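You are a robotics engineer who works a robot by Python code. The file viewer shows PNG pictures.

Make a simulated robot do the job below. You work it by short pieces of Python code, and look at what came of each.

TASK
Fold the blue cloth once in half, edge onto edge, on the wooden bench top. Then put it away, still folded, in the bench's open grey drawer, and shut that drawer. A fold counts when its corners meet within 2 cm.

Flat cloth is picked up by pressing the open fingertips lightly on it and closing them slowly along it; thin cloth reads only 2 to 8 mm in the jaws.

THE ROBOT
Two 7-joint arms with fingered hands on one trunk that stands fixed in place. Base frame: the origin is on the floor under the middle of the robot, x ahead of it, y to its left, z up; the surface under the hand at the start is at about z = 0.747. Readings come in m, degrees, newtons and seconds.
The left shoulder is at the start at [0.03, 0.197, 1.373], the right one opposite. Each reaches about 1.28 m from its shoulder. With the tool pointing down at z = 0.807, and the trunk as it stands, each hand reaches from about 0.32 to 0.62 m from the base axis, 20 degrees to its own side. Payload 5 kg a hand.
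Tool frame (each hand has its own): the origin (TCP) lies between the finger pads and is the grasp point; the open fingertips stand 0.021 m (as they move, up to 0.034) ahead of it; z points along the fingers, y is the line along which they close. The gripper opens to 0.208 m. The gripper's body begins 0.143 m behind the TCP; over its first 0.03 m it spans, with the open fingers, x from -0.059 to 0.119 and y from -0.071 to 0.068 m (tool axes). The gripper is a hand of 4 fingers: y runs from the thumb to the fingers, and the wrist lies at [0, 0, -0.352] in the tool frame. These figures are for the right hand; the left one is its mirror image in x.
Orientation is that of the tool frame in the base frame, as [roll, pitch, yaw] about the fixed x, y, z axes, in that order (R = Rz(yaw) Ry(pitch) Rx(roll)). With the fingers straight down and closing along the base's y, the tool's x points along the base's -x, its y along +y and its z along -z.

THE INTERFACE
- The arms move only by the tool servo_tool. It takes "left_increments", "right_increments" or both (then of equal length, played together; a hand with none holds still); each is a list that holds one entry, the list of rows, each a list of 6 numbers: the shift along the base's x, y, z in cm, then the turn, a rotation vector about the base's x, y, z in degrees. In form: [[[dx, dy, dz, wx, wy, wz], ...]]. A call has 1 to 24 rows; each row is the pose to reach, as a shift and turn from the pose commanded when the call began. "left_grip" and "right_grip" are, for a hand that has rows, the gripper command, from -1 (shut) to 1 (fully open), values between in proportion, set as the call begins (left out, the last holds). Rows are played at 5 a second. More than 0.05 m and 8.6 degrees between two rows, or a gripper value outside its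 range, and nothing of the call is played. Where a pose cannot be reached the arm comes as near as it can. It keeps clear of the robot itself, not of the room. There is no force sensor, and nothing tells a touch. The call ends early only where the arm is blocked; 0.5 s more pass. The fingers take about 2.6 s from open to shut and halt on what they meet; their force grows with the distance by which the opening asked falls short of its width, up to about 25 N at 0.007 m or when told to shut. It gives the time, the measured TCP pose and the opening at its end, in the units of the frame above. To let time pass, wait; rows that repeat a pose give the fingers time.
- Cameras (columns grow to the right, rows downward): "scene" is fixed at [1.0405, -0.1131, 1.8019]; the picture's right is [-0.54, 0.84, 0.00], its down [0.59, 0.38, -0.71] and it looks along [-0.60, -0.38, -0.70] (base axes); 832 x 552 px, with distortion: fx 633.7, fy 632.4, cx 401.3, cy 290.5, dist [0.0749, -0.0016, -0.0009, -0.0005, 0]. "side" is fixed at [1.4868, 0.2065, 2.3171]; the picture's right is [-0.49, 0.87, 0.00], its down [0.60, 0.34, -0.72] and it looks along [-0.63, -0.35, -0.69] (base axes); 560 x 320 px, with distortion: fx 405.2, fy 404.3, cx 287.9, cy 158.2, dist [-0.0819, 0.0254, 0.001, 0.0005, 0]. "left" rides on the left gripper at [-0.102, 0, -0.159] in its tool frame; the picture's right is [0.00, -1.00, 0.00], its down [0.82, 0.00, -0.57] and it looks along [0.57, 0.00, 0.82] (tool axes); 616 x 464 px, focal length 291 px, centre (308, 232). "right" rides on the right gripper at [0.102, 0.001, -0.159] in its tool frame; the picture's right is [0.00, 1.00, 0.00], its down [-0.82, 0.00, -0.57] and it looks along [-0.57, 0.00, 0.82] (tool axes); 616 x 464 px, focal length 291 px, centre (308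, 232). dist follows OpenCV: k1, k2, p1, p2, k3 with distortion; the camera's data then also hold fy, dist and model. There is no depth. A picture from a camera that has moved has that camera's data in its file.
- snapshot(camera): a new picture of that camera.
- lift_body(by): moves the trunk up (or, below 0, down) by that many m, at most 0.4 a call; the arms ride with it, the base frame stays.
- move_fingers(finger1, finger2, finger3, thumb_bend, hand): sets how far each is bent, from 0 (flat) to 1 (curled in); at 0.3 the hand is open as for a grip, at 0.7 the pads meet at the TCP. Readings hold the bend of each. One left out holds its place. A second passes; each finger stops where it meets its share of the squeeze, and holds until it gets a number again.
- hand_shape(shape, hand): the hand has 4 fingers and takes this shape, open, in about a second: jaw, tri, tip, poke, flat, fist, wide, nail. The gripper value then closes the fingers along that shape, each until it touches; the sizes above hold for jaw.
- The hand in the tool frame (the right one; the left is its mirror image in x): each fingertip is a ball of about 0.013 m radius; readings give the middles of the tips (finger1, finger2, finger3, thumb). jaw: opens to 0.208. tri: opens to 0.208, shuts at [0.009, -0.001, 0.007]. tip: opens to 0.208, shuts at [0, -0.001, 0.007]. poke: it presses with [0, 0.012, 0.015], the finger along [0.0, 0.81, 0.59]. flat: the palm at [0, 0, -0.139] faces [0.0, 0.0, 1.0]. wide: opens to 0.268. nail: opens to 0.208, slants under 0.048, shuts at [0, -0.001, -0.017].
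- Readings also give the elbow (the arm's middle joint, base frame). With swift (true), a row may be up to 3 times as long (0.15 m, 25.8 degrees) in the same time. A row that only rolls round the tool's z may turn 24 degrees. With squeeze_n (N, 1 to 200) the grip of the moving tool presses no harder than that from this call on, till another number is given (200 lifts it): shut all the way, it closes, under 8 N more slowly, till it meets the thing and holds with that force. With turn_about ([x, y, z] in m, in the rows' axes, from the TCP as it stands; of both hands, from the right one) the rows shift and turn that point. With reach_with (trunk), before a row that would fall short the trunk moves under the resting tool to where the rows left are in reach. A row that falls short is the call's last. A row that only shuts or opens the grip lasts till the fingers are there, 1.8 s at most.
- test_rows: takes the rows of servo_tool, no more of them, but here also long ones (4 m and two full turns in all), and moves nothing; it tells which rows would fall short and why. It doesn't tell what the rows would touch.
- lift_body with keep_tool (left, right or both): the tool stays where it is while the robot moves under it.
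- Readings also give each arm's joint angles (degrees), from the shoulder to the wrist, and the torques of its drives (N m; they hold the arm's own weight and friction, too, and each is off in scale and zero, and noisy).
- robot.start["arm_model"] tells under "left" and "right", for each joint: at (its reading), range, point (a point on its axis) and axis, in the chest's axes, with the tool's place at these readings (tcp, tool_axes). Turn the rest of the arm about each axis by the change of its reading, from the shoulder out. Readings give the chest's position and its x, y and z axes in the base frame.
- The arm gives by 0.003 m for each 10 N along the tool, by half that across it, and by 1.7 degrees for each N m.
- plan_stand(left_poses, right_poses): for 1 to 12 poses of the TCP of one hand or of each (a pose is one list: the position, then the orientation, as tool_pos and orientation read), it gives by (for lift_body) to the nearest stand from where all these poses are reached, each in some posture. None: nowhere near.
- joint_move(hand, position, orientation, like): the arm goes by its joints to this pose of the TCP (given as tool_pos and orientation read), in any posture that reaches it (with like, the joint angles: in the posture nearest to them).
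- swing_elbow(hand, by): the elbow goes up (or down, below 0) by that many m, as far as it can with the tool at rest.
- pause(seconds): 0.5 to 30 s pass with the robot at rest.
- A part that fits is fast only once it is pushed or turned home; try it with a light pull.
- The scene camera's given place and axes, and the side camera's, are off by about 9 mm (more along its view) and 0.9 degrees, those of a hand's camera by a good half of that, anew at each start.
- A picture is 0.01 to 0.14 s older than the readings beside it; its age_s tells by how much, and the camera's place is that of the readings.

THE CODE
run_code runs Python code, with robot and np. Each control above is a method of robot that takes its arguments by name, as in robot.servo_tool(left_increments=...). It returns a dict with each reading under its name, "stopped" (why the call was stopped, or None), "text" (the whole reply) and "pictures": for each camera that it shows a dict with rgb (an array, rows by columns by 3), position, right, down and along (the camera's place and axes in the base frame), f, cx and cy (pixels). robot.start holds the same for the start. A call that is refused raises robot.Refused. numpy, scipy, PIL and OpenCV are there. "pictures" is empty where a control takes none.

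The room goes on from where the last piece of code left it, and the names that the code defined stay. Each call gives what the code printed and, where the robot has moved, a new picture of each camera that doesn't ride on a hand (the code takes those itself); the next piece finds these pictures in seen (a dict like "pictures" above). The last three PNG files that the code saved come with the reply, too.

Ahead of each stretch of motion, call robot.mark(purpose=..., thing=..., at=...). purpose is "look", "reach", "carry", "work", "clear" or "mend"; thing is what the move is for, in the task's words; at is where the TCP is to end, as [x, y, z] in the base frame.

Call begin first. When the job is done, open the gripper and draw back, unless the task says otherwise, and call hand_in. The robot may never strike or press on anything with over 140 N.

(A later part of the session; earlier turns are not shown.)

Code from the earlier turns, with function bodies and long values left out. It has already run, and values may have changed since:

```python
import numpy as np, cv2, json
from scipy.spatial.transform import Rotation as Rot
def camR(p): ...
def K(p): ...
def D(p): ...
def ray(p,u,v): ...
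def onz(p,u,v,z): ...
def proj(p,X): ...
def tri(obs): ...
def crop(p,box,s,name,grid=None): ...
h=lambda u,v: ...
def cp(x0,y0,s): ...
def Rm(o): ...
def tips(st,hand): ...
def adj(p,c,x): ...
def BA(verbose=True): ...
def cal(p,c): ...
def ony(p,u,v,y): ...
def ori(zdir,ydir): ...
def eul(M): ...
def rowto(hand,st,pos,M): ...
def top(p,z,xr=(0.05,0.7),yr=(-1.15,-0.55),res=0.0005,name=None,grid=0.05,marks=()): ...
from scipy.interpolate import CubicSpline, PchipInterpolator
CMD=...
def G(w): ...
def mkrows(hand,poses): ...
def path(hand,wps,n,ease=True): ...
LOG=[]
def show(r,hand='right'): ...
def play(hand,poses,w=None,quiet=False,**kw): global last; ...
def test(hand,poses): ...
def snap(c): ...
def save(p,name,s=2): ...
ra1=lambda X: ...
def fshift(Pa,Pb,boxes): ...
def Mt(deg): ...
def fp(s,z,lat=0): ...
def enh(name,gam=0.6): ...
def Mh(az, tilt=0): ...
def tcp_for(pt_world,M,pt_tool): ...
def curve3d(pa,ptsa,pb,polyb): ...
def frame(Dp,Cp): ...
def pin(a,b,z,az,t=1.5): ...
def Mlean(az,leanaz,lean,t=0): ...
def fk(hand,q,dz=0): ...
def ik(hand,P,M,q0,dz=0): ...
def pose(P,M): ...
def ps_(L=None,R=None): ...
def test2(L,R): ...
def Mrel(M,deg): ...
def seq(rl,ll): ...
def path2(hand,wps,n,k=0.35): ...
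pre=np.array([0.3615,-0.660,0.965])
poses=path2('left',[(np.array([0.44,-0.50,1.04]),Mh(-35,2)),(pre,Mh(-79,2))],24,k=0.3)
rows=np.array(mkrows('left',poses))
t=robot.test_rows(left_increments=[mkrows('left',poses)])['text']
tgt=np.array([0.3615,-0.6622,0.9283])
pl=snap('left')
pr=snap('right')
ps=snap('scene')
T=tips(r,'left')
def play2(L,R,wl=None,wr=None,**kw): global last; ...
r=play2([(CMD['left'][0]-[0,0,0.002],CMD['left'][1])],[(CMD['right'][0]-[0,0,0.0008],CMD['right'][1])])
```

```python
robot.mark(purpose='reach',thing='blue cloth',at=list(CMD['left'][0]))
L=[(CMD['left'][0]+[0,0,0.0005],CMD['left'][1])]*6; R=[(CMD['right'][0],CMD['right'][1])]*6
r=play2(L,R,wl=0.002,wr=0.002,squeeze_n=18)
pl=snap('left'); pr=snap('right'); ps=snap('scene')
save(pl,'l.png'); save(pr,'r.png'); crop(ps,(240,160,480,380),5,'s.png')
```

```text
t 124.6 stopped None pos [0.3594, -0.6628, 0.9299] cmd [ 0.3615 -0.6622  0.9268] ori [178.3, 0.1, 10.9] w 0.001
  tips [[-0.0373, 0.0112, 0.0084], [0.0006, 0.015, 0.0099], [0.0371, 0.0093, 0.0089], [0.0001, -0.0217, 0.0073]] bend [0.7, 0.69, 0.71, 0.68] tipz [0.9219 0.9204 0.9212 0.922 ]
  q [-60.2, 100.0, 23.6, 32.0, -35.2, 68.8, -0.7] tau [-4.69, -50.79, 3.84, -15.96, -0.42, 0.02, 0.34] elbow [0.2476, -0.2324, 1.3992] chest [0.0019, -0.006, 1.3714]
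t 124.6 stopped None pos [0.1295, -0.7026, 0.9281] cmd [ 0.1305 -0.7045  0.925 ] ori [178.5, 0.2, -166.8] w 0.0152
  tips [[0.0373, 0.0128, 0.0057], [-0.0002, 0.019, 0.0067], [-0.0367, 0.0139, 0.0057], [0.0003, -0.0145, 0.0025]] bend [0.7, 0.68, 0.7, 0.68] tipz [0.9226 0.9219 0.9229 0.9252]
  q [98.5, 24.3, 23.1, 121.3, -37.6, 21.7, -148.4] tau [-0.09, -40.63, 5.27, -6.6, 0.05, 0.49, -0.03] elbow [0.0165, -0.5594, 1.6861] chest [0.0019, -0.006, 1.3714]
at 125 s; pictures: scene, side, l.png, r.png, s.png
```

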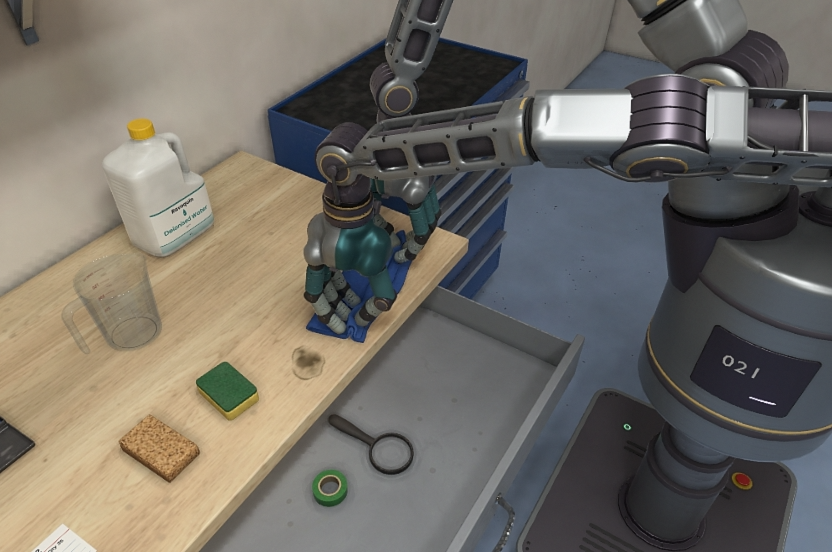

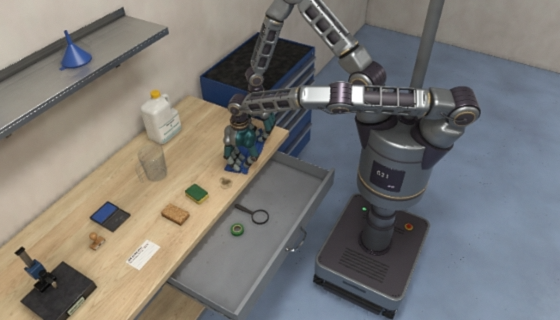

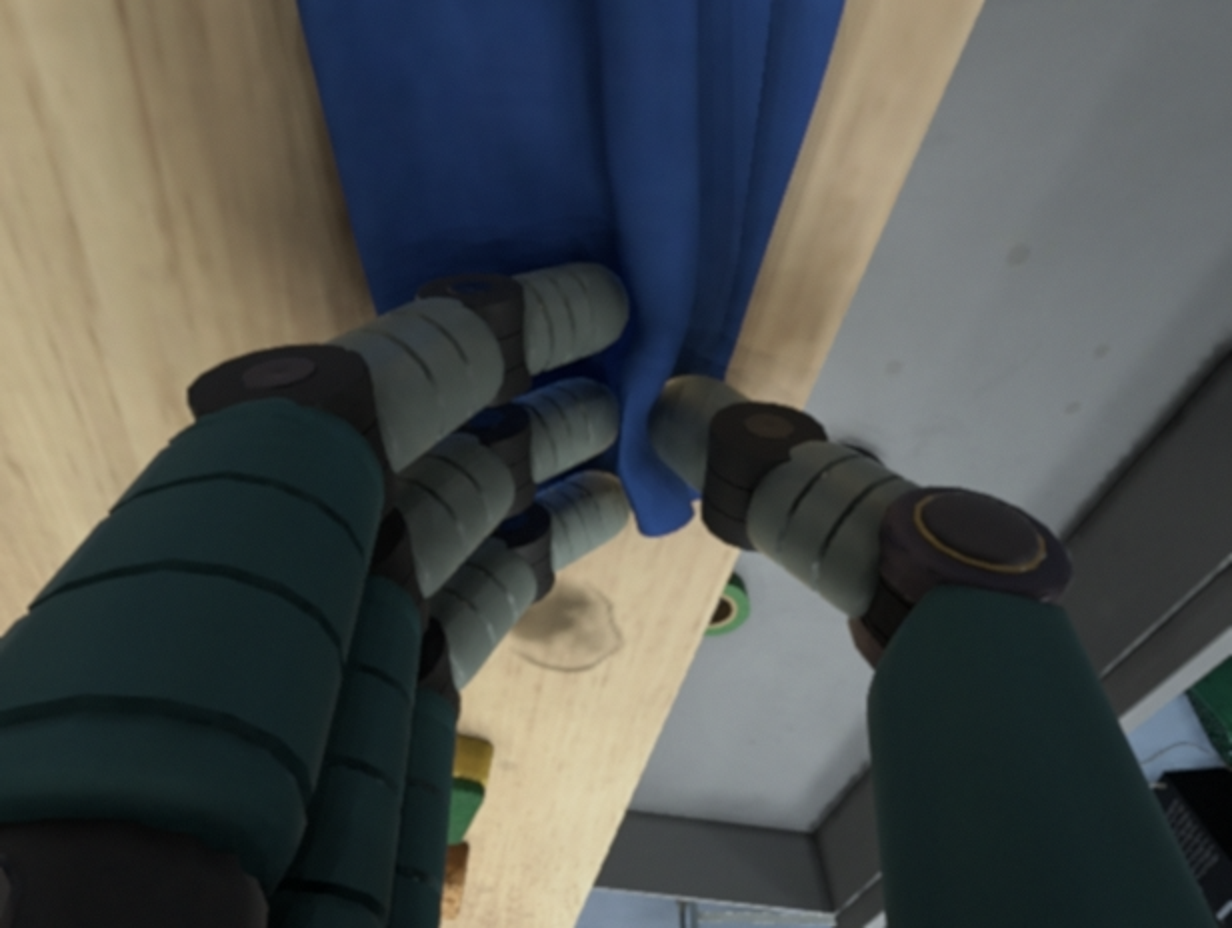

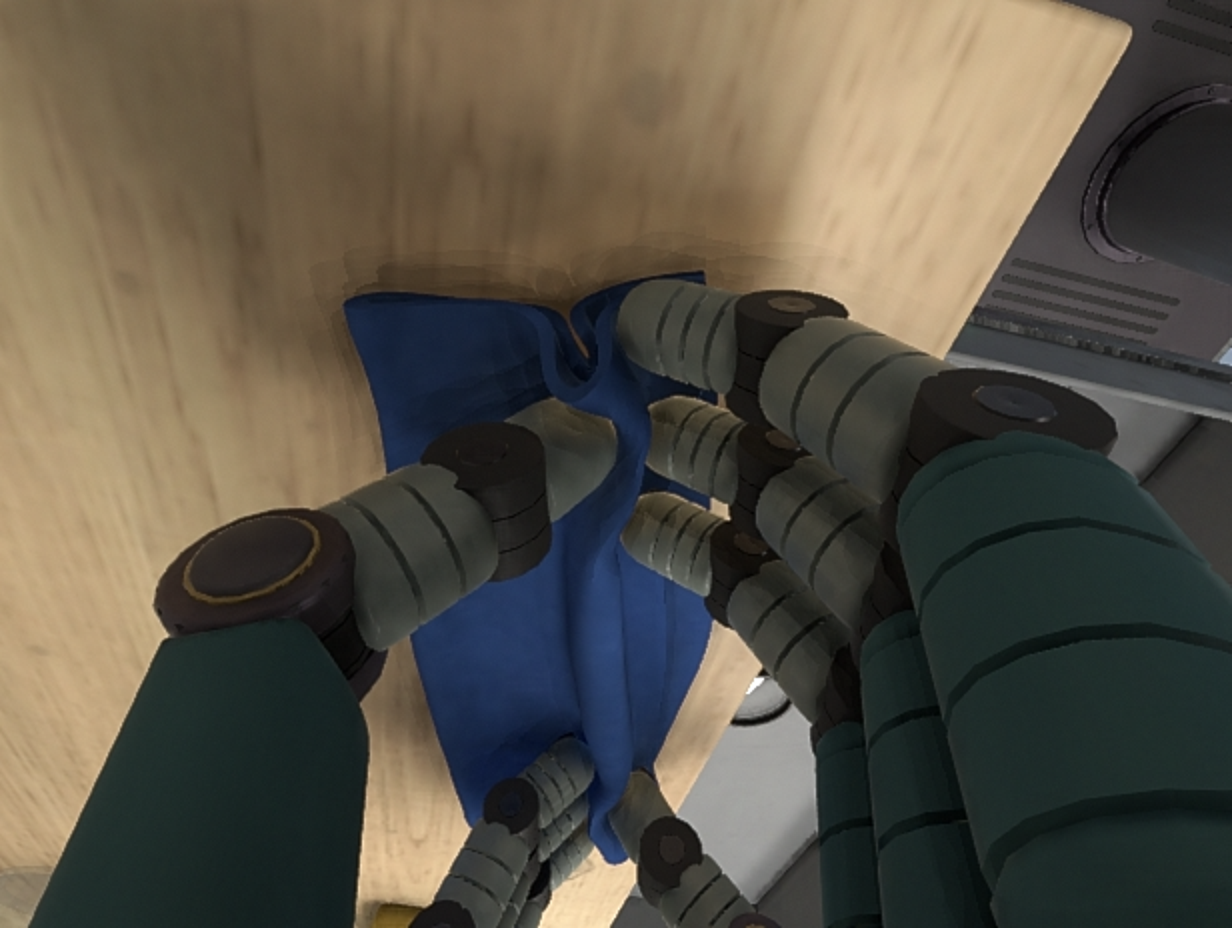

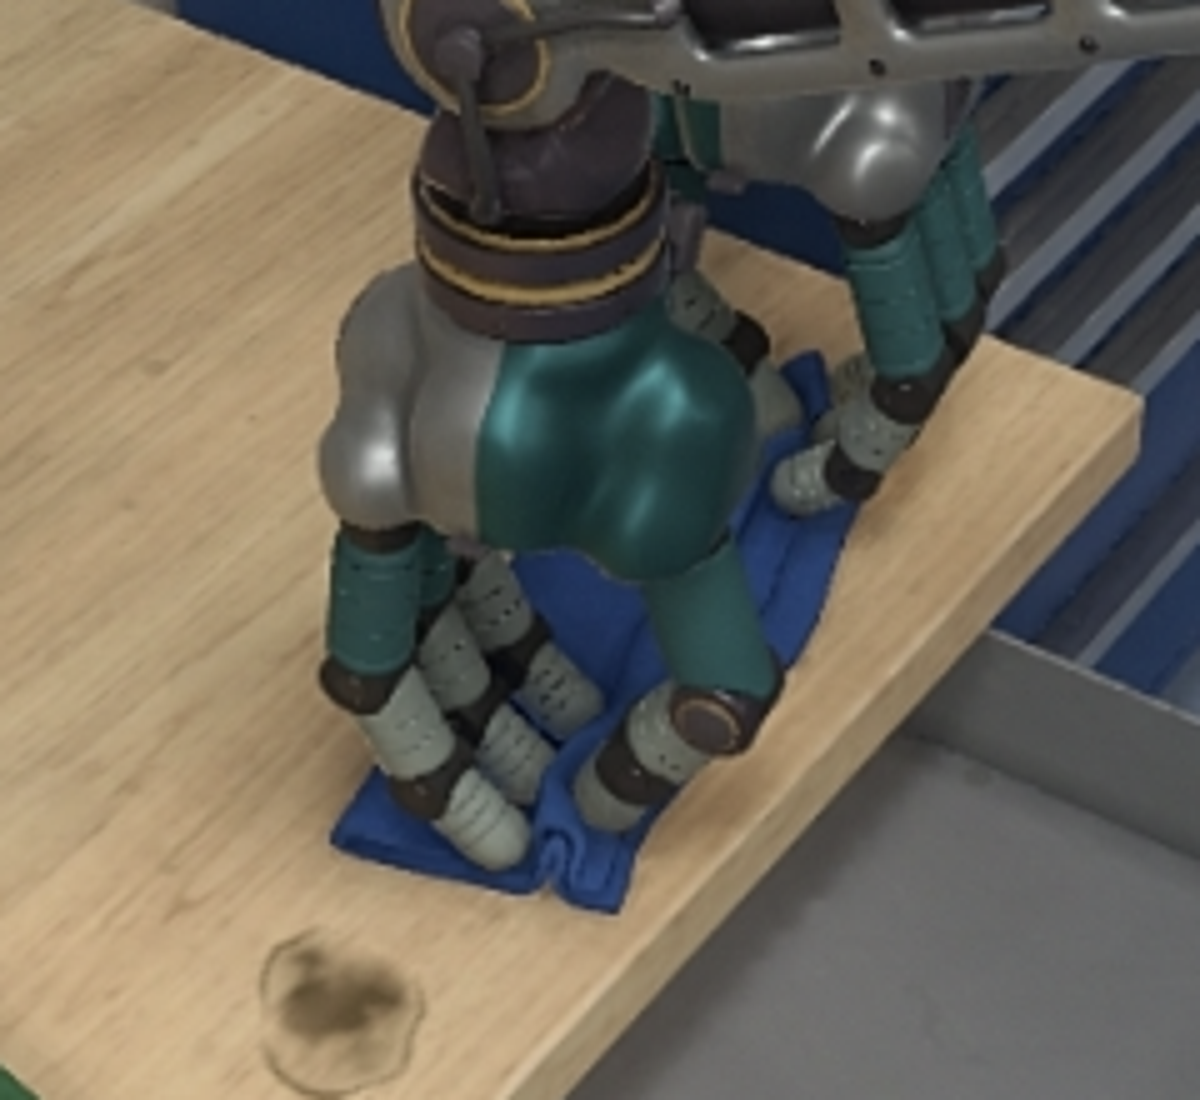

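```python
robot.mark(purpose='carry',thing='blue cloth',at=[0.43,-0.39,0.78])
L=path('left',[(CMD['left'][0]+[-0.001,0.004,0.025],CMD['left'][1])],4); R=path('right',[(CMD['right'][0]+[0.0005,0.004,0.025],CMD['right'][1])],4)
r=play2(L,R)
pl=snap('left'); pr=snap('right'); ps=snap('scene')
save(pl,'l.png'); save(pr,'r.png'); crop(ps,(240,160,480,380),5,'s.png')
```

```text
t 125.9 stopped None pos [0.3593, -0.6581, 0.951] cmd [ 0.3605 -0.6582  0.9518] ori [178.1, 0.3, 11.0] w 0.0
  tips [[-0.0371, 0.0038, 0.007], [0.0006, 0.015, 0.0099], [0.0374, -0.0008, 0.0052], [0.0001, -0.018, 0.0055]] bend [0.72, 0.69, 0.74, 0.69] tipz [0.9443 0.9416 0.9456 0.9449]
  q [-59.5, 96.6, 23.3, 36.6, -35.1, 68.0, 0.6] tau [-4.72, -57.32, 4.85, -18.4, -0.76, 0.0, 0.47] elbow [0.2542, -0.2251, 1.427] chest [0.0022, -0.0066, 1.3713]
t 125.9 stopped None pos [0.1314, -0.6979, 0.9514] cmd [ 0.131  -0.7005  0.95  ] ori [178.5, 0.1, -166.8] w 0.0088
  tips [[0.0368, 0.0088, 0.0059], [-0.0005, 0.019, 0.0082], [-0.0366, 0.0097, 0.0064], [0.0002, -0.0134, 0.002]] bend [0.71, 0.68, 0.71, 0.69] tipz [0.9457 0.9437 0.9453 0.949 ]
  q [100.4, 21.4, 25.5, 122.7, -35.1, 23.0, -150.3] tau [0.34, -39.7, 5.4, -8.05, -0.01, 0.68, -0.01] elbow [0.0106, -0.5427, 1.7049] chest [0.0022, -0.0066, 1.3713]
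at 126 s; pictures: scene, side, l.png, r.png, s.png
```

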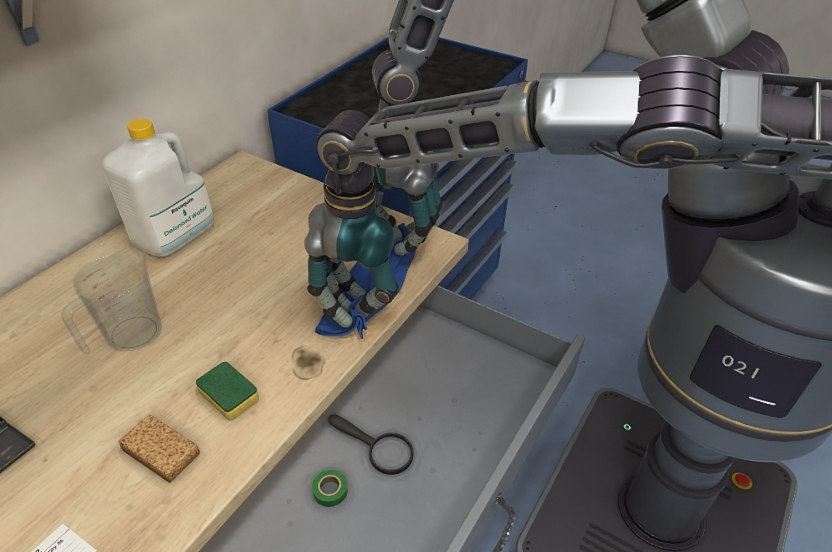

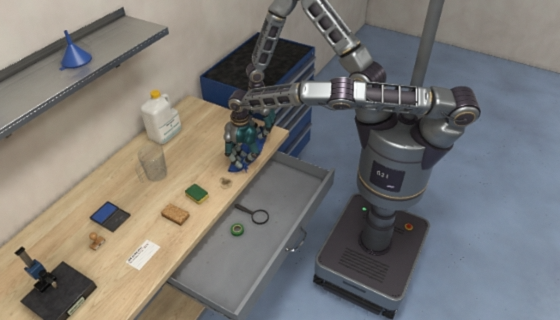

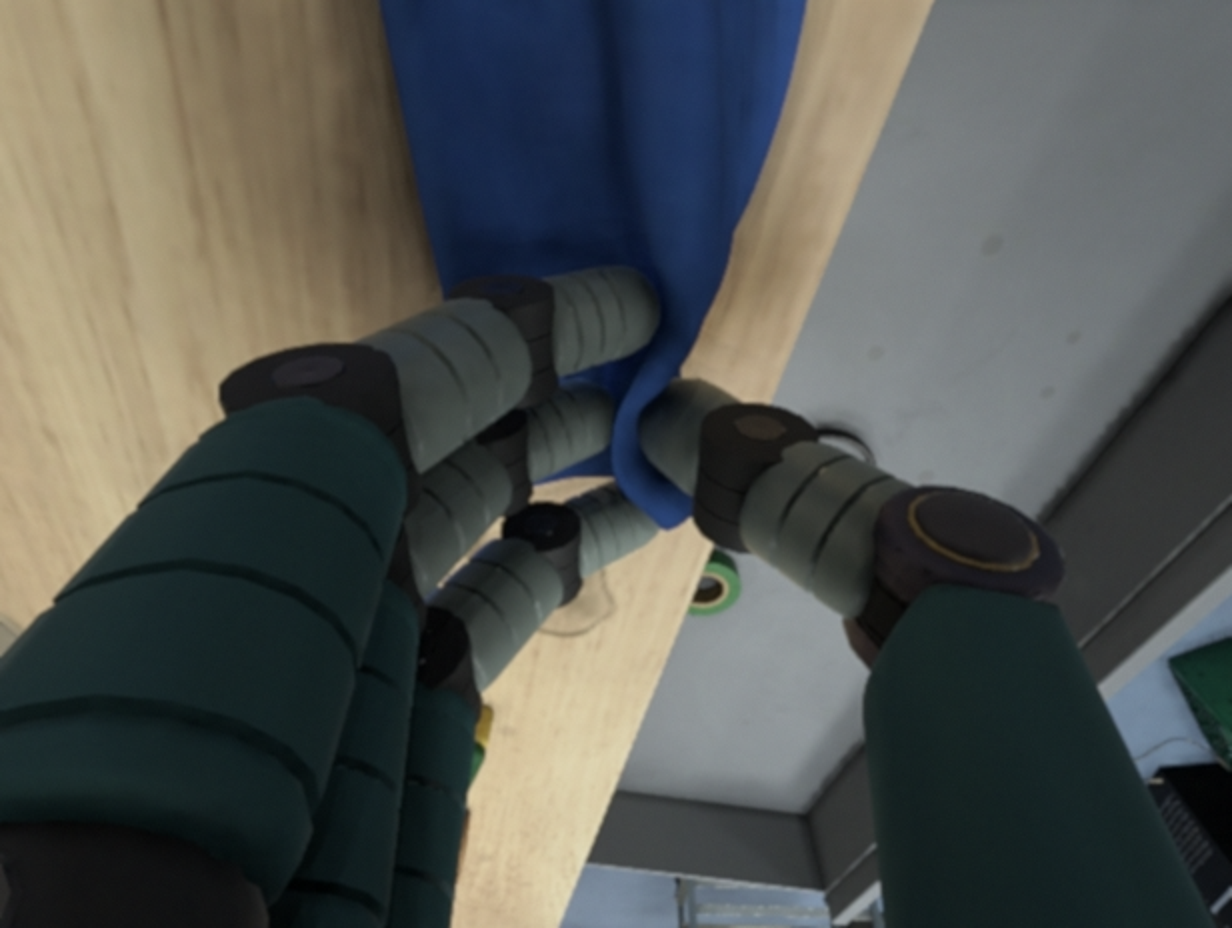

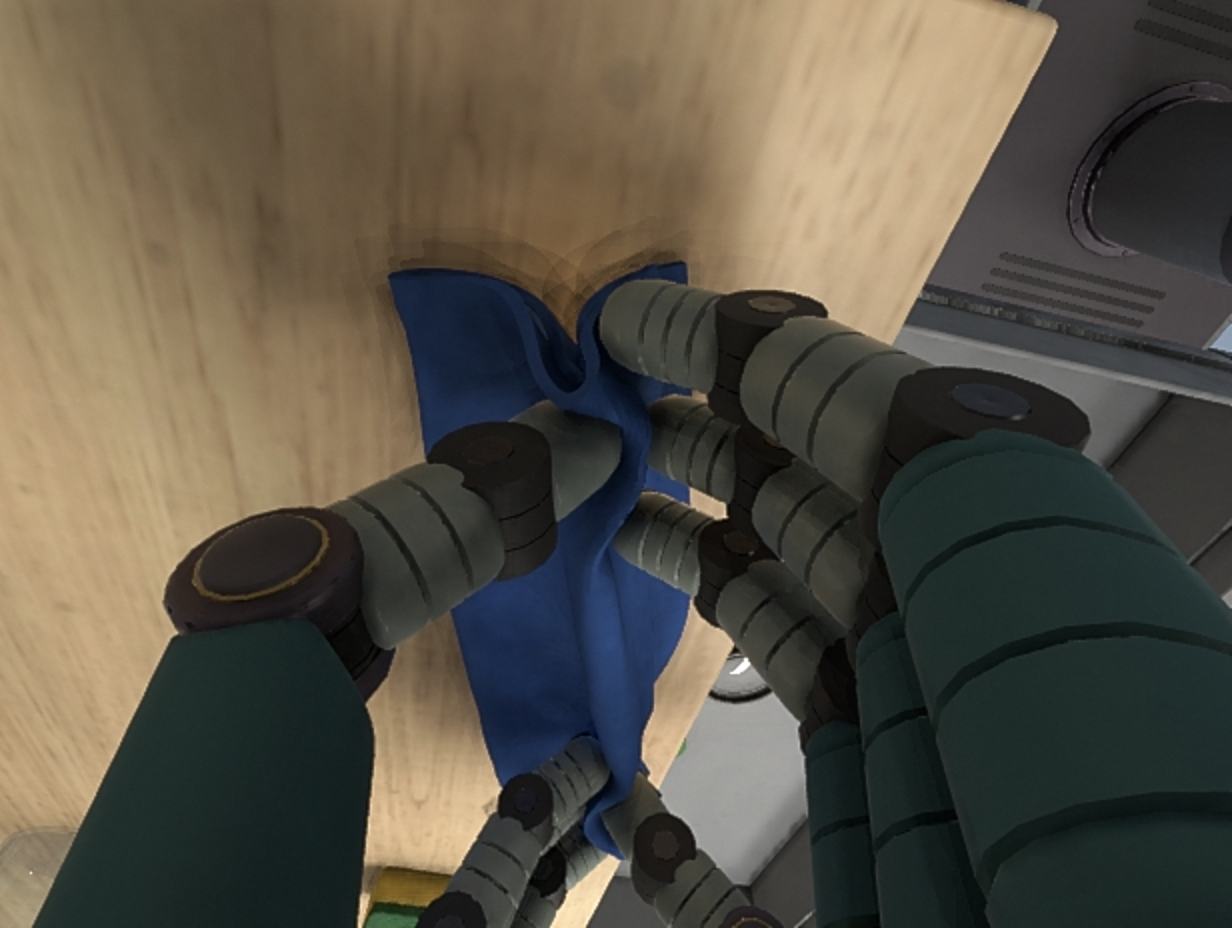

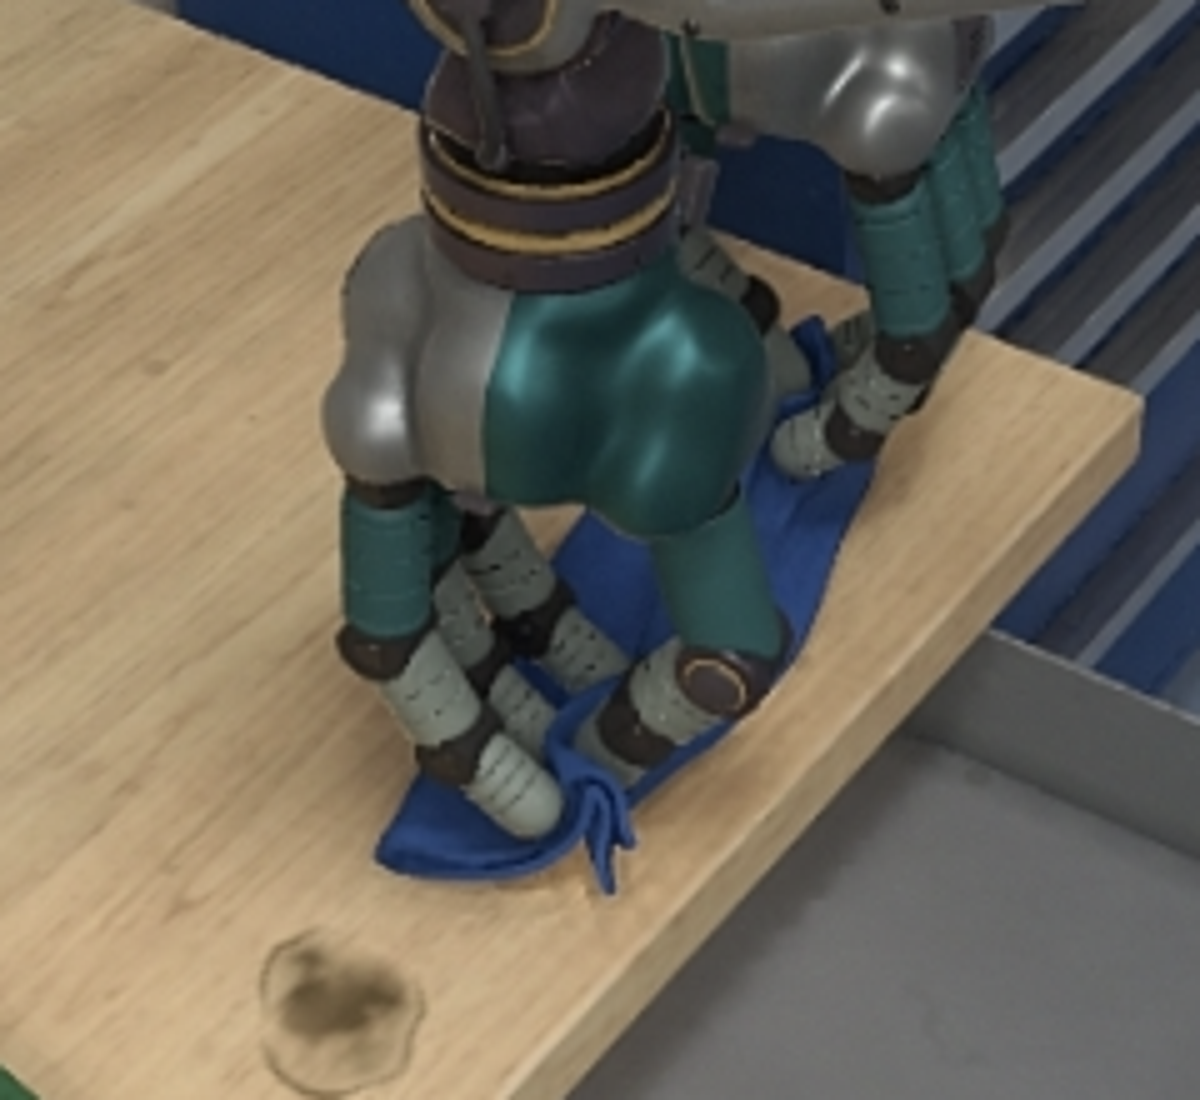

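```python
robot.mark(purpose='carry',thing='blue cloth',at=[0.43,-0.39,0.78])
z0=[last['left_tool_pos'][2],last['right_tool_pos'][2],last['chest position'][2]]
r=robot.lift_body(by=0.09); last=r; LOG.append(r)
print(r['left_tool_pos'][2]-z0[0],r['right_tool_pos'][2]-z0[1],r['chest position'][2]-z0[2])
for k in CMD: CMD[k][0]=CMD[k][0]+[0,0,0.09]
show(r,'left'); show(r,'right')
pl=snap('left'); pr=snap('right'); ps=snap('scene')
save(pl,'l.png'); save(pr,'r.png'); crop(ps,(240,140,480,360),5,'s.png')
```

```text
0.08960000000000001 0.08800000000000008 0.09099999999999997
t 127.6 stopped None pos [0.3586, -0.6581, 1.0406] cmd [ 0.3605 -0.6582  1.0418] ori [178.4, 0.2, 10.9] w 0.0
  tips [[-0.0371, 0.0038, 0.007], [0.0006, 0.015, 0.0099], [0.0374, -0.0008, 0.0052], [0.0001, -0.018, 0.0055]] bend [0.72, 0.69, 0.74, 0.69] tipz [1.0338 1.0311 1.0352 1.0346]
  q [-59.1, 96.8, 24.6, 36.9, -36.7, 68.1, 1.1] tau [-4.19, -56.8, 4.98, -17.82, -0.77, -0.14, 0.26] elbow [0.2553, -0.2271, 1.5109] chest [0.0025, -0.0076, 1.4623]
t 127.6 stopped None pos [0.1327, -0.6981, 1.0394] cmd [ 0.131  -0.7005  1.04  ] ori [178.4, 0.2, -166.8] w 0.0033
  tips [[0.0365, 0.0058, 0.0064], [-0.0001, 0.0187, 0.0089], [-0.0376, 0.0076, 0.0058], [-0.0005, -0.0128, 0.0034]] bend [0.72, 0.67, 0.71, 0.7] tipz [1.033  1.031  1.0339 1.0356]
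  q [101.0, 21.8, 26.2, 122.5, -35.9, 23.2, -149.7] tau [0.2, -40.24, 5.21, -6.55, 0.02, 0.66, 0.01] elbow [0.0091, -0.5449, 1.7932] chest [0.0025, -0.0076, 1.4623]
at 128 s; pictures: scene, side, l.png, r.png, s.png
```

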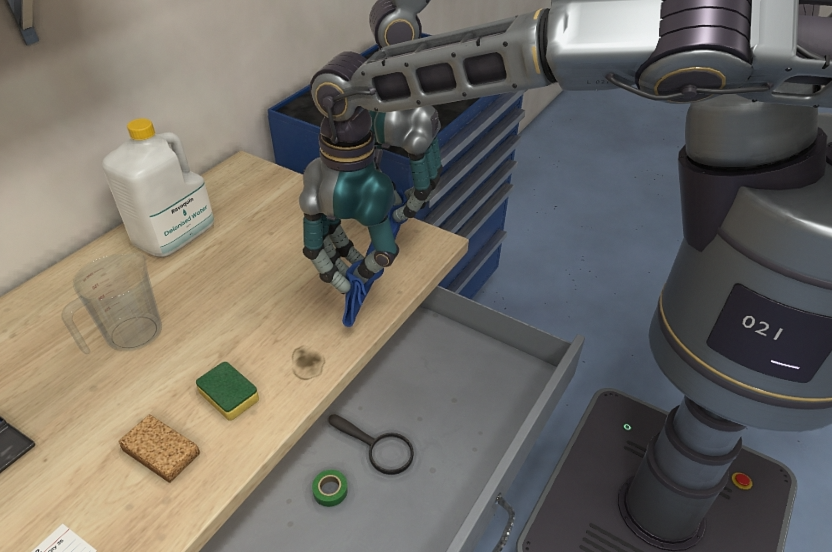

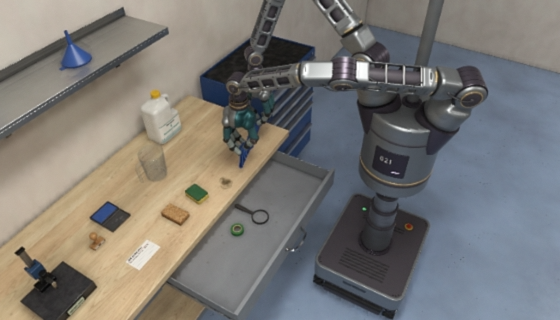

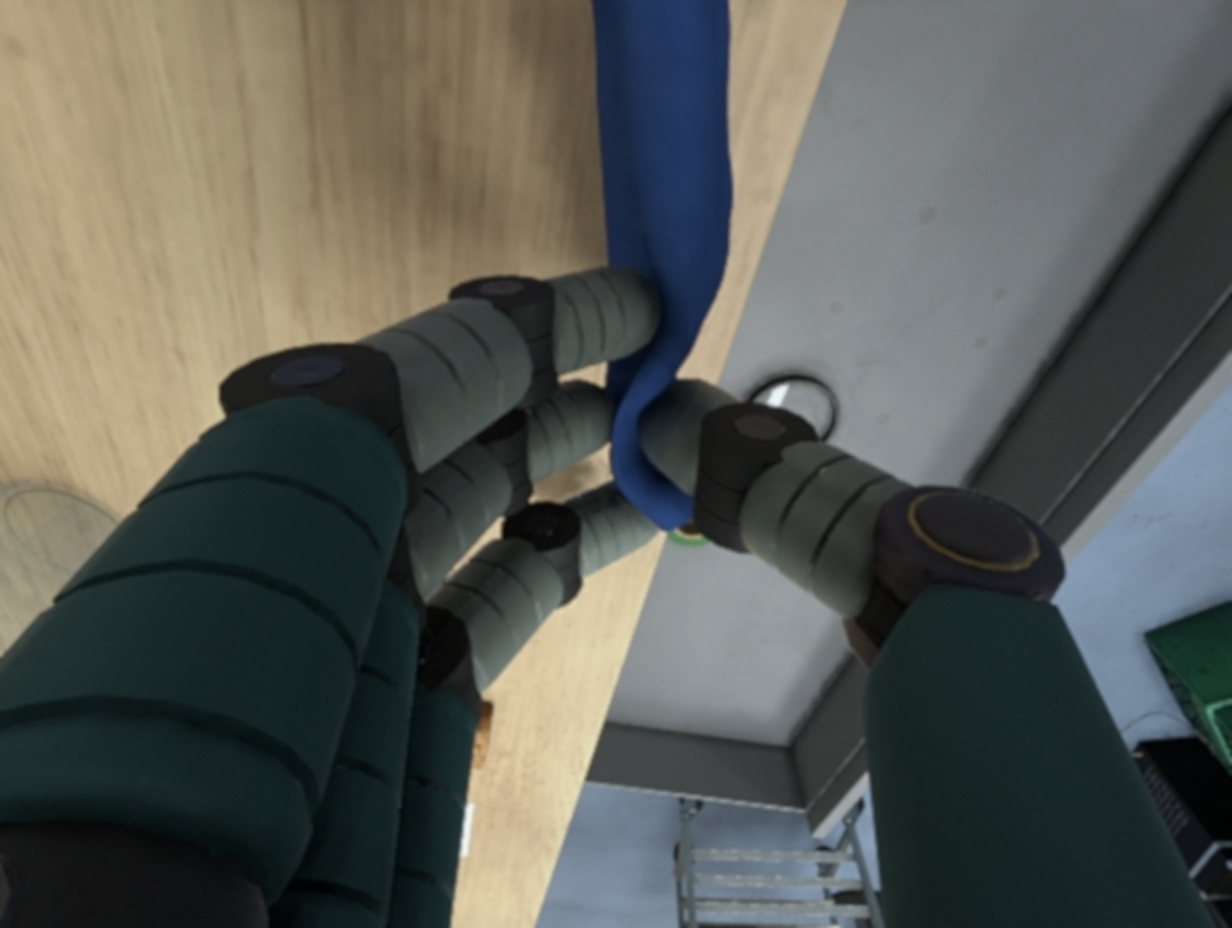

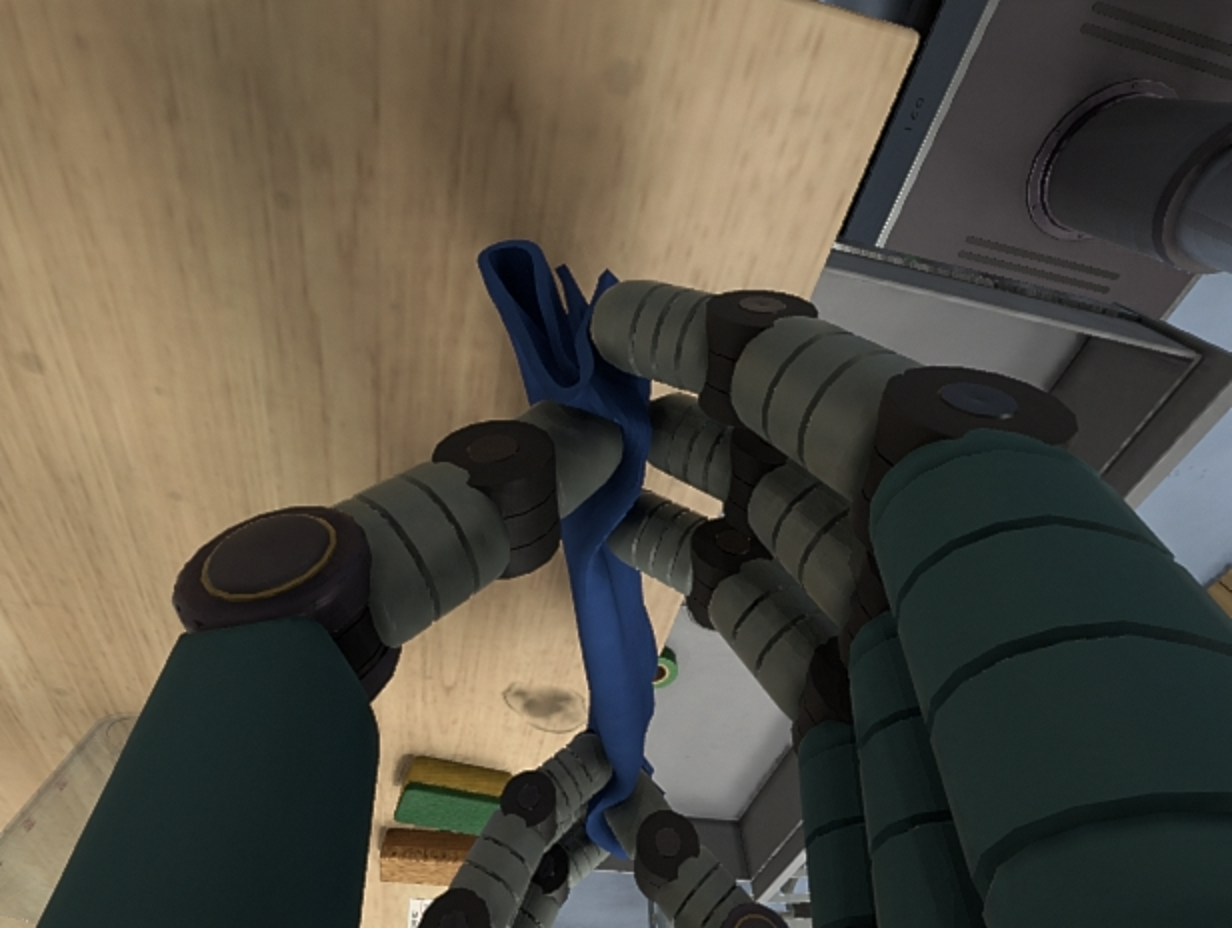

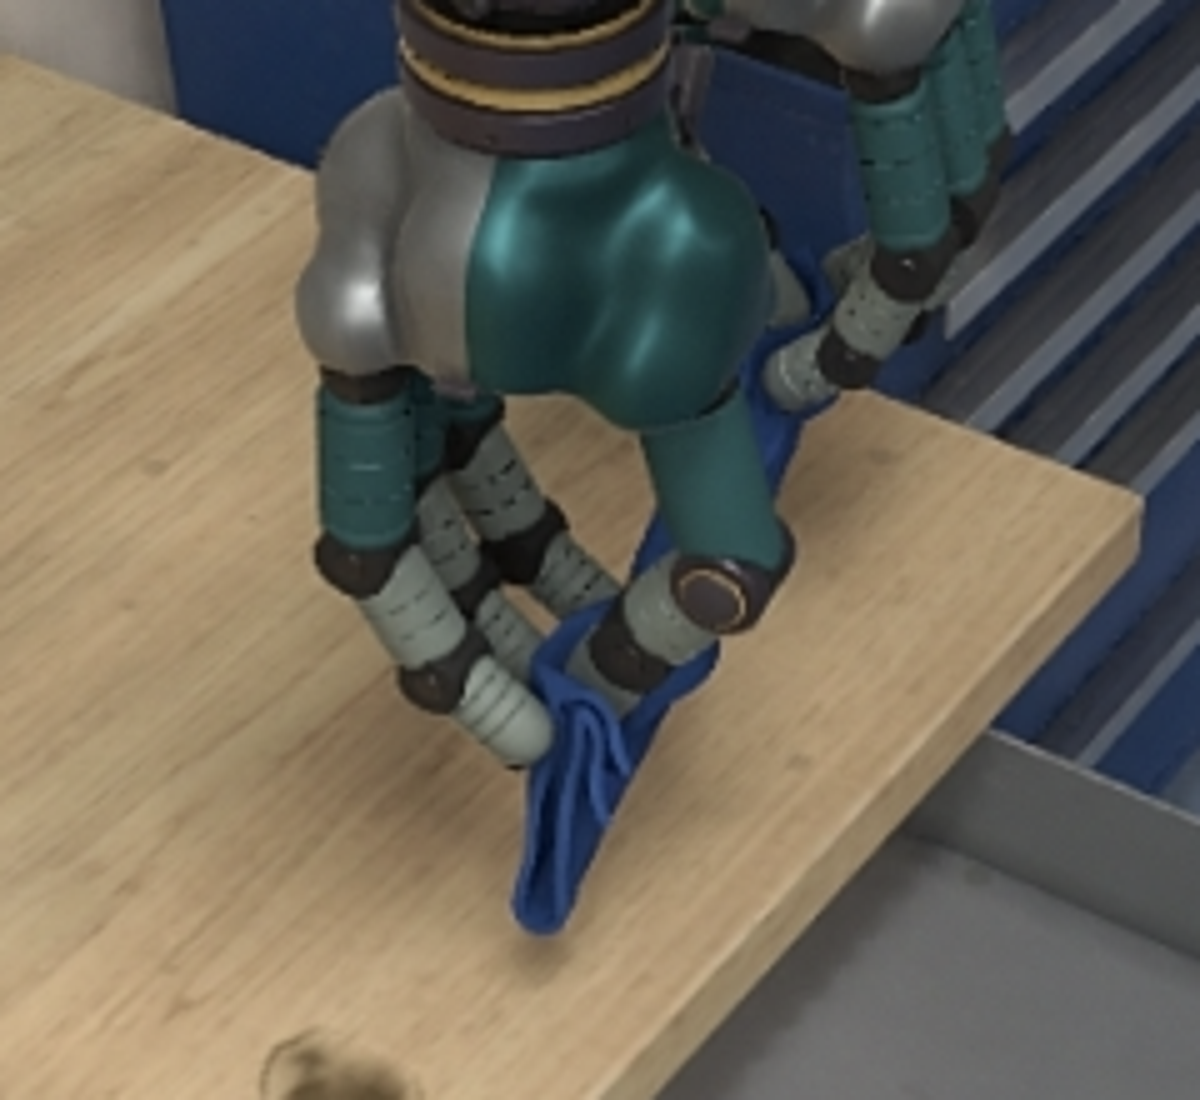

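```python
sc=cal(ps,'scene'); pc=cal(pr,'right'); s5=cp(240,140,5)
crop(ps,(520,320,600,400),12,'a.png'); crop(pr,(500,130,616,220),10,'b.png')
print('floor corner',tri([(sc,*h(1113,733)),(pc,*h(1087,337))]))
print('wall top inner',tri([(sc,*h(1145,686)),(pc,*h(1198,356))]))
print('wall top along',[onz(pc,*h(u,v),0.828) for u,v in [(835,251),(1000,298),(1190,355)]])
print('crease +x end on y=-0.652',ony(sc,*s5(540,932),-0.652))
for z in (0.92,0.925,0.93,0.935): print(z,'E1',onz(sc,*s5(540,932),z),'E2',onz(pc,*h(510,243),z))
print('ring',[onz(sc,*h(u,v),0.757) for u,v in [(782,866),(738,905),(782,948),(827,905),(810,874)]])
```

```text
floor corner (array([ 0.1273, -0.3136,  0.7645]), [0.0019, 0.0019])
wall top inner (array([ 0.109 , -0.2971,  0.8326]), [0.0003, 0.0003])
wall top along [array([ 0.1003, -0.5666,  0.828 ]), array([ 0.104 , -0.4502,  0.828 ]), array([ 0.1107, -0.298 ,  0.828 ])]
crease +x end on y=-0.652 [ 0.3911 -0.652   0.9282]
0.92 E1 [ 0.3851 -0.657   0.92  ] E2 [ 0.113  -0.7503  0.92  ]
0.925 E1 [ 0.3888 -0.654   0.925 ] E2 [ 0.1116 -0.7498  0.925 ]
0.93 E1 [ 0.3925 -0.6509  0.93  ] E2 [ 0.1102 -0.7493  0.93  ]
0.935 E1 [ 0.3961 -0.6478  0.935 ] E2 [ 0.1088 -0.7488  0.935 ]
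ring [array([ 0.4498, -0.5167,  0.757 ]), array([ 0.5082, -0.5277,  0.757 ]), array([ 0.5231, -0.4679,  0.757 ]), array([ 0.4626, -0.4572,  0.757 ]), array([ 0.4426, -0.4891,  0.757 ])]
at 128 s; pictures: a.png, b.png
```

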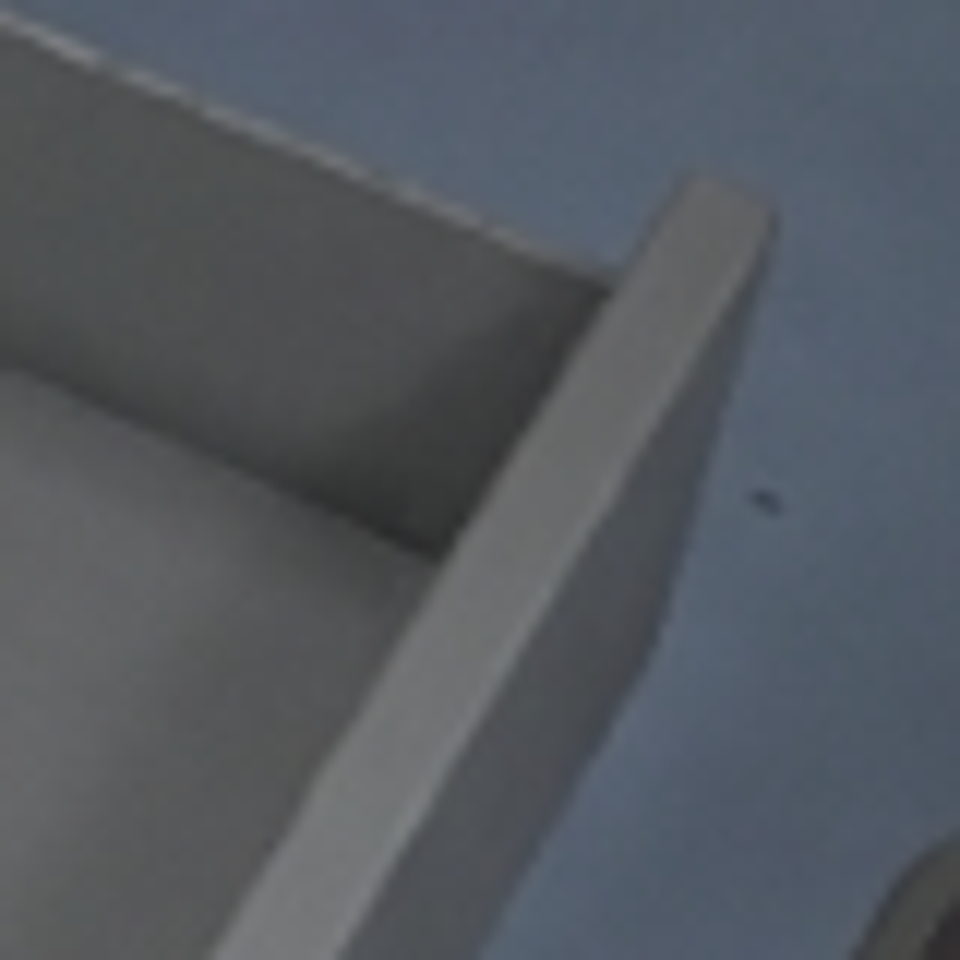

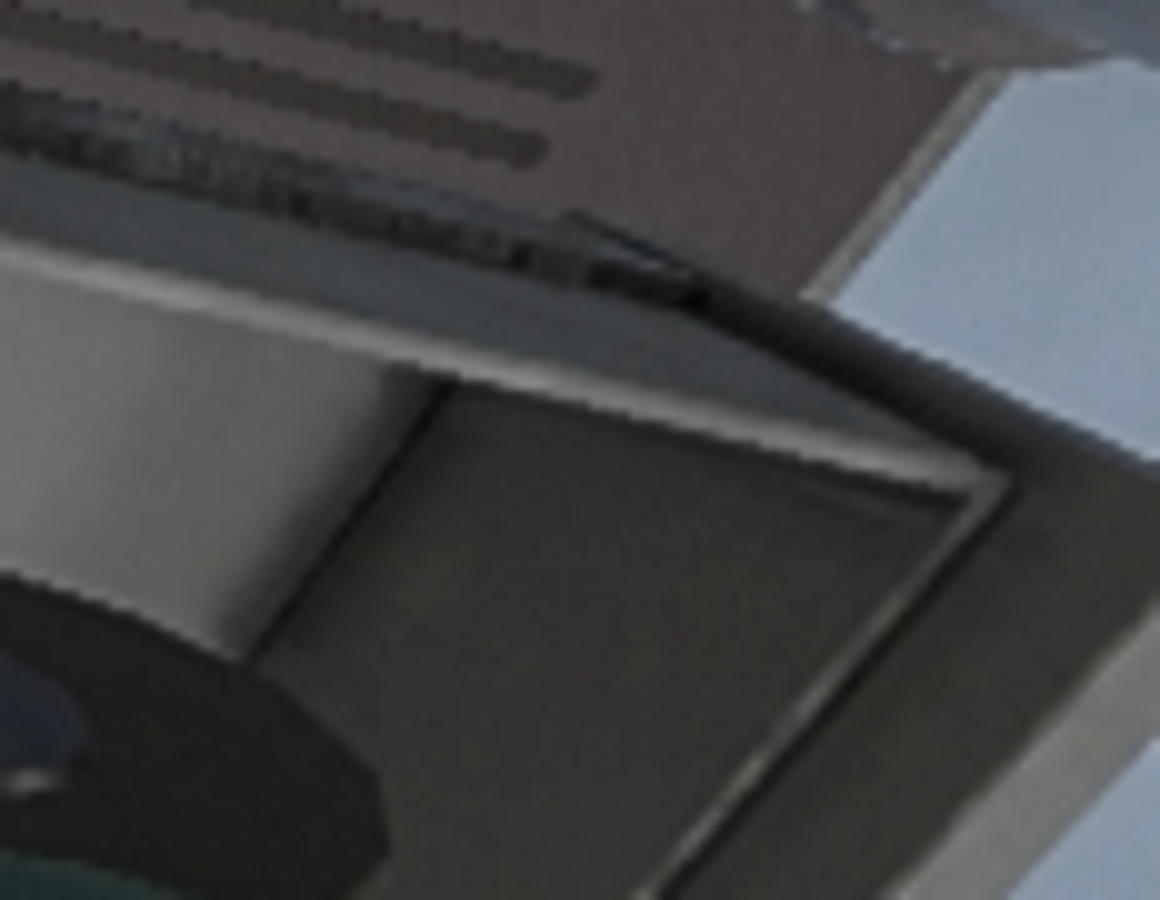

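```python
for z in (0.81,0.82,0.83,0.84):
    print(z,'scene',[onz(sc,u,v,z)[:2] for u,v in [(520,322),(570,343.5),(440,287.5)]],'right',[onz(pc,u,v,z)[:2] for u,v in [(500,155.5),(545,167.5),(596,179.5)]])
for z in (0.745,0.75,0.755):
    print(z,'floor/wall scene',[onz(sc,u,v,z)[:2] for u,v in [(520,350.4),(556.7,366.3)]],'floor/front right',[onz(pc,u,v,z)[:2] for u,v in [(545.5,168.5),(525,196)]])
for z in (0.82,0.83): print('front inner top',z,[onz(pc,u,v,z)[:2] for u,v in [(597,180),(564,219)]])
for z in (0.85,0.858): print('panel inner top',z,[onz(pc,u,v,z)[:2] for u,v in [(615,191),(589,219)]],[onz(sc,u,v,z)[:2] for u,v in [(571,344),(538,399)]])
# magnifier ring and tape in the left camera vs scene: floor height check
print(tri([(sc,*h(782,906)),(pl,*h(790,414))]))
```

```text
0.81 scene [array([ 0.0914, -0.4181]), array([ 0.0917, -0.3043]), array([ 0.0908, -0.619 ])] right [array([ 0.1156, -0.4306]), array([ 0.1171, -0.3578]), array([ 0.1169, -0.2721])]
0.82 scene [array([ 0.1009, -0.4151]), array([ 0.1012, -0.3024]), array([ 0.1003, -0.614 ])] right [array([ 0.1135, -0.4383]), array([ 0.115 , -0.3675]), array([ 0.1148, -0.2841])]
0.83 scene [array([ 0.1104, -0.412 ]), array([ 0.1107, -0.3005]), array([ 0.1097, -0.6089])] right [array([ 0.1115, -0.4461]), array([ 0.1129, -0.3772]), array([ 0.1127, -0.296 ])]
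0.84 scene [array([ 0.1199, -0.409 ]), array([ 0.1202, -0.2986]), array([ 0.1192, -0.6038])] right [array([ 0.1094, -0.4538]), array([ 0.1109, -0.3869]), array([ 0.1106, -0.308 ])]
0.745 floor/wall scene [array([ 0.1094, -0.4007]), array([ 0.1079, -0.3155])] floor/front right [array([ 0.1321, -0.2929]), array([ 0.1842, -0.2934])]
0.75 floor/wall scene [array([ 0.1137, -0.3993]), array([ 0.1123, -0.3145])] floor/front right [array([ 0.131 , -0.2978]), array([ 0.1826, -0.2982])]
0.755 floor/wall scene [array([ 0.1181, -0.398 ]), array([ 0.1166, -0.3136])] floor/front right [array([ 0.13  , -0.3026]), array([ 0.1809, -0.3031])]
front inner top 0.82 [array([ 0.1151, -0.2821]), array([ 0.1814, -0.2811])]
front inner top 0.83 [array([ 0.113 , -0.2941]), array([ 0.1775, -0.2931])]
panel inner top 0.85 [array([ 0.117 , -0.2817]), array([ 0.162 , -0.2819])] [array([ 0.1298, -0.2945]), array([ 0.2918, -0.2937])]
panel inner top 0.858 [array([ 0.1152, -0.2921]), array([ 0.1591, -0.2924])] [array([ 0.1374, -0.293 ]), array([ 0.298 , -0.2922])]
(array([ 0.481 , -0.4918,  0.7505]), [0.0036, 0.0036])
at 128 s; pictures: none, as the robot has not moved
```

```python
def two(mx,my,z,phi,th,sep=0.231):
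    e=np.array([np.cos(np.radians(phi)),np.sin(np.radians(phi)),0]); m=np.array([mx,my,z])
    return (m+e*sep/2+OL,Mh(-89+phi,1.8-th)),(m-e*sep/2+OR,Mh(93+phi,1.5+th))
OL=np.array([0.002,0,0.001]); OR=np.array([-0.001,-0.002,0.0])
def path_two(states,n,k=0.5):
    V=np.array(states,float); d=np.linalg.norm(np.diff(V[:,:3],axis=0),axis=1)+0.0005*np.abs(np.diff(V[:,4]))+1e-6
    s=np.r_[0,np.cumsum(d)]; s/=s[-1]
    f=PchipInterpolator(s,V) if len(V)>2 else (lambda t:V[0]+np.outer(t,V[1]-V[0]))
    t=np.arange(1,n+1)/n; t=(1-k)*t+k*(3*t*t-2*t**3)
    P=[two(*v) for v in f(t)]
    return [p[0] for p in P],[p[1] for p in P]
S0=[0.2455,-0.6783,1.0404,10.0,0,0.230]
print(two(*S0)[0][0],CMD['left'][0],two(*S0)[1][0],CMD['right'][0])
S1=[0.2915,-0.497,0.885,0,-4,0.231]
L,R=path_two([S0,[0.275,-0.58,1.035,4,-1,0.231],[0.291,-0.508,0.98,0,-3,0.231],S1],19,k=0.7)
t=robot.test_rows(left_increments=[mkrows('left',L)],right_increments=[mkrows('right',R)])['text']; print(t)
if 'every row is in reach' in t:
    robot.mark(purpose='carry',thing='blue cloth',at=[0.407,-0.415,0.773])
    r=play2(L,R)
    pl=snap('left'); pr=snap('right'); ps=snap('scene')
    save(pl,'l.png'); save(pr,'r.png'); crop(ps,(340,200,600,440),5,'s.png')
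```

```text
[ 0.3608 -0.6583  1.0414] [ 0.3605 -0.6582  1.0418] [ 0.1312 -0.7003  1.0404] [ 0.131  -0.7005  1.04  ]
every row is in reach
left fingertips at the last pose, as now bent (base frame): [[0.37, -0.502, 0.88], [0.408, -0.512, 0.878], [0.444, -0.495, 0.881], [0.407, -0.479, 0.88]]
right fingertips at the last pose, as now bent (base frame): [[0.138, -0.493, 0.88], [0.174, -0.478, 0.875], [0.212, -0.487, 0.88], [0.176, -0.509, 0.883]]
t 133.1 stopped None pos [0.4062, -0.4963, 0.8865] cmd [ 0.409 -0.497  0.886] ori [174.6, 0.1, 1.2] w 0.0
  tips [[-0.0371, 0.0038, 0.007], [0.0006, 0.015, 0.0099], [0.0369, -0.002, 0.0048], [0.0001, -0.018, 0.0055]] bend [0.72, 0.69, 0.74, 0.69] tipz [0.88   0.8781 0.8815 0.8793]
  q [-44.1, 89.6, 16.1, 74.4, -47.4, 37.0, 0.4] tau [-7.44, -48.89, 9.37, -14.28, -0.81, -0.53, 0.16] elbow [0.3653, -0.1383, 1.5484] chest [0.0033, -0.0067, 1.4621]
t 133.1 stopped None pos [0.1755, -0.4969, 0.8868] cmd [ 0.175 -0.499  0.885] ori [-177.6, 0.0, -176.8] w 0.0016
  tips [[0.0369, 0.0046, 0.0066], [-0.0008, 0.0198, 0.0101], [-0.0372, 0.0071, 0.0058], [-0.0009, -0.0132, 0.004]] bend [0.72, 0.67, 0.72, 0.7] tipz [0.88   0.8759 0.8807 0.8834]
  q [84.8, 43.2, 18.5, 141.8, -142.8, 31.8, -23.4] tau [-2.13, -36.8, 4.92, 7.5, 0.46, 0.62, -0.02] elbow [0.0732, -0.6415, 1.6448] chest [0.0033, -0.0067, 1.4621]
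at 133 s; pictures: scene, side, l.png, r.png, s.png
```

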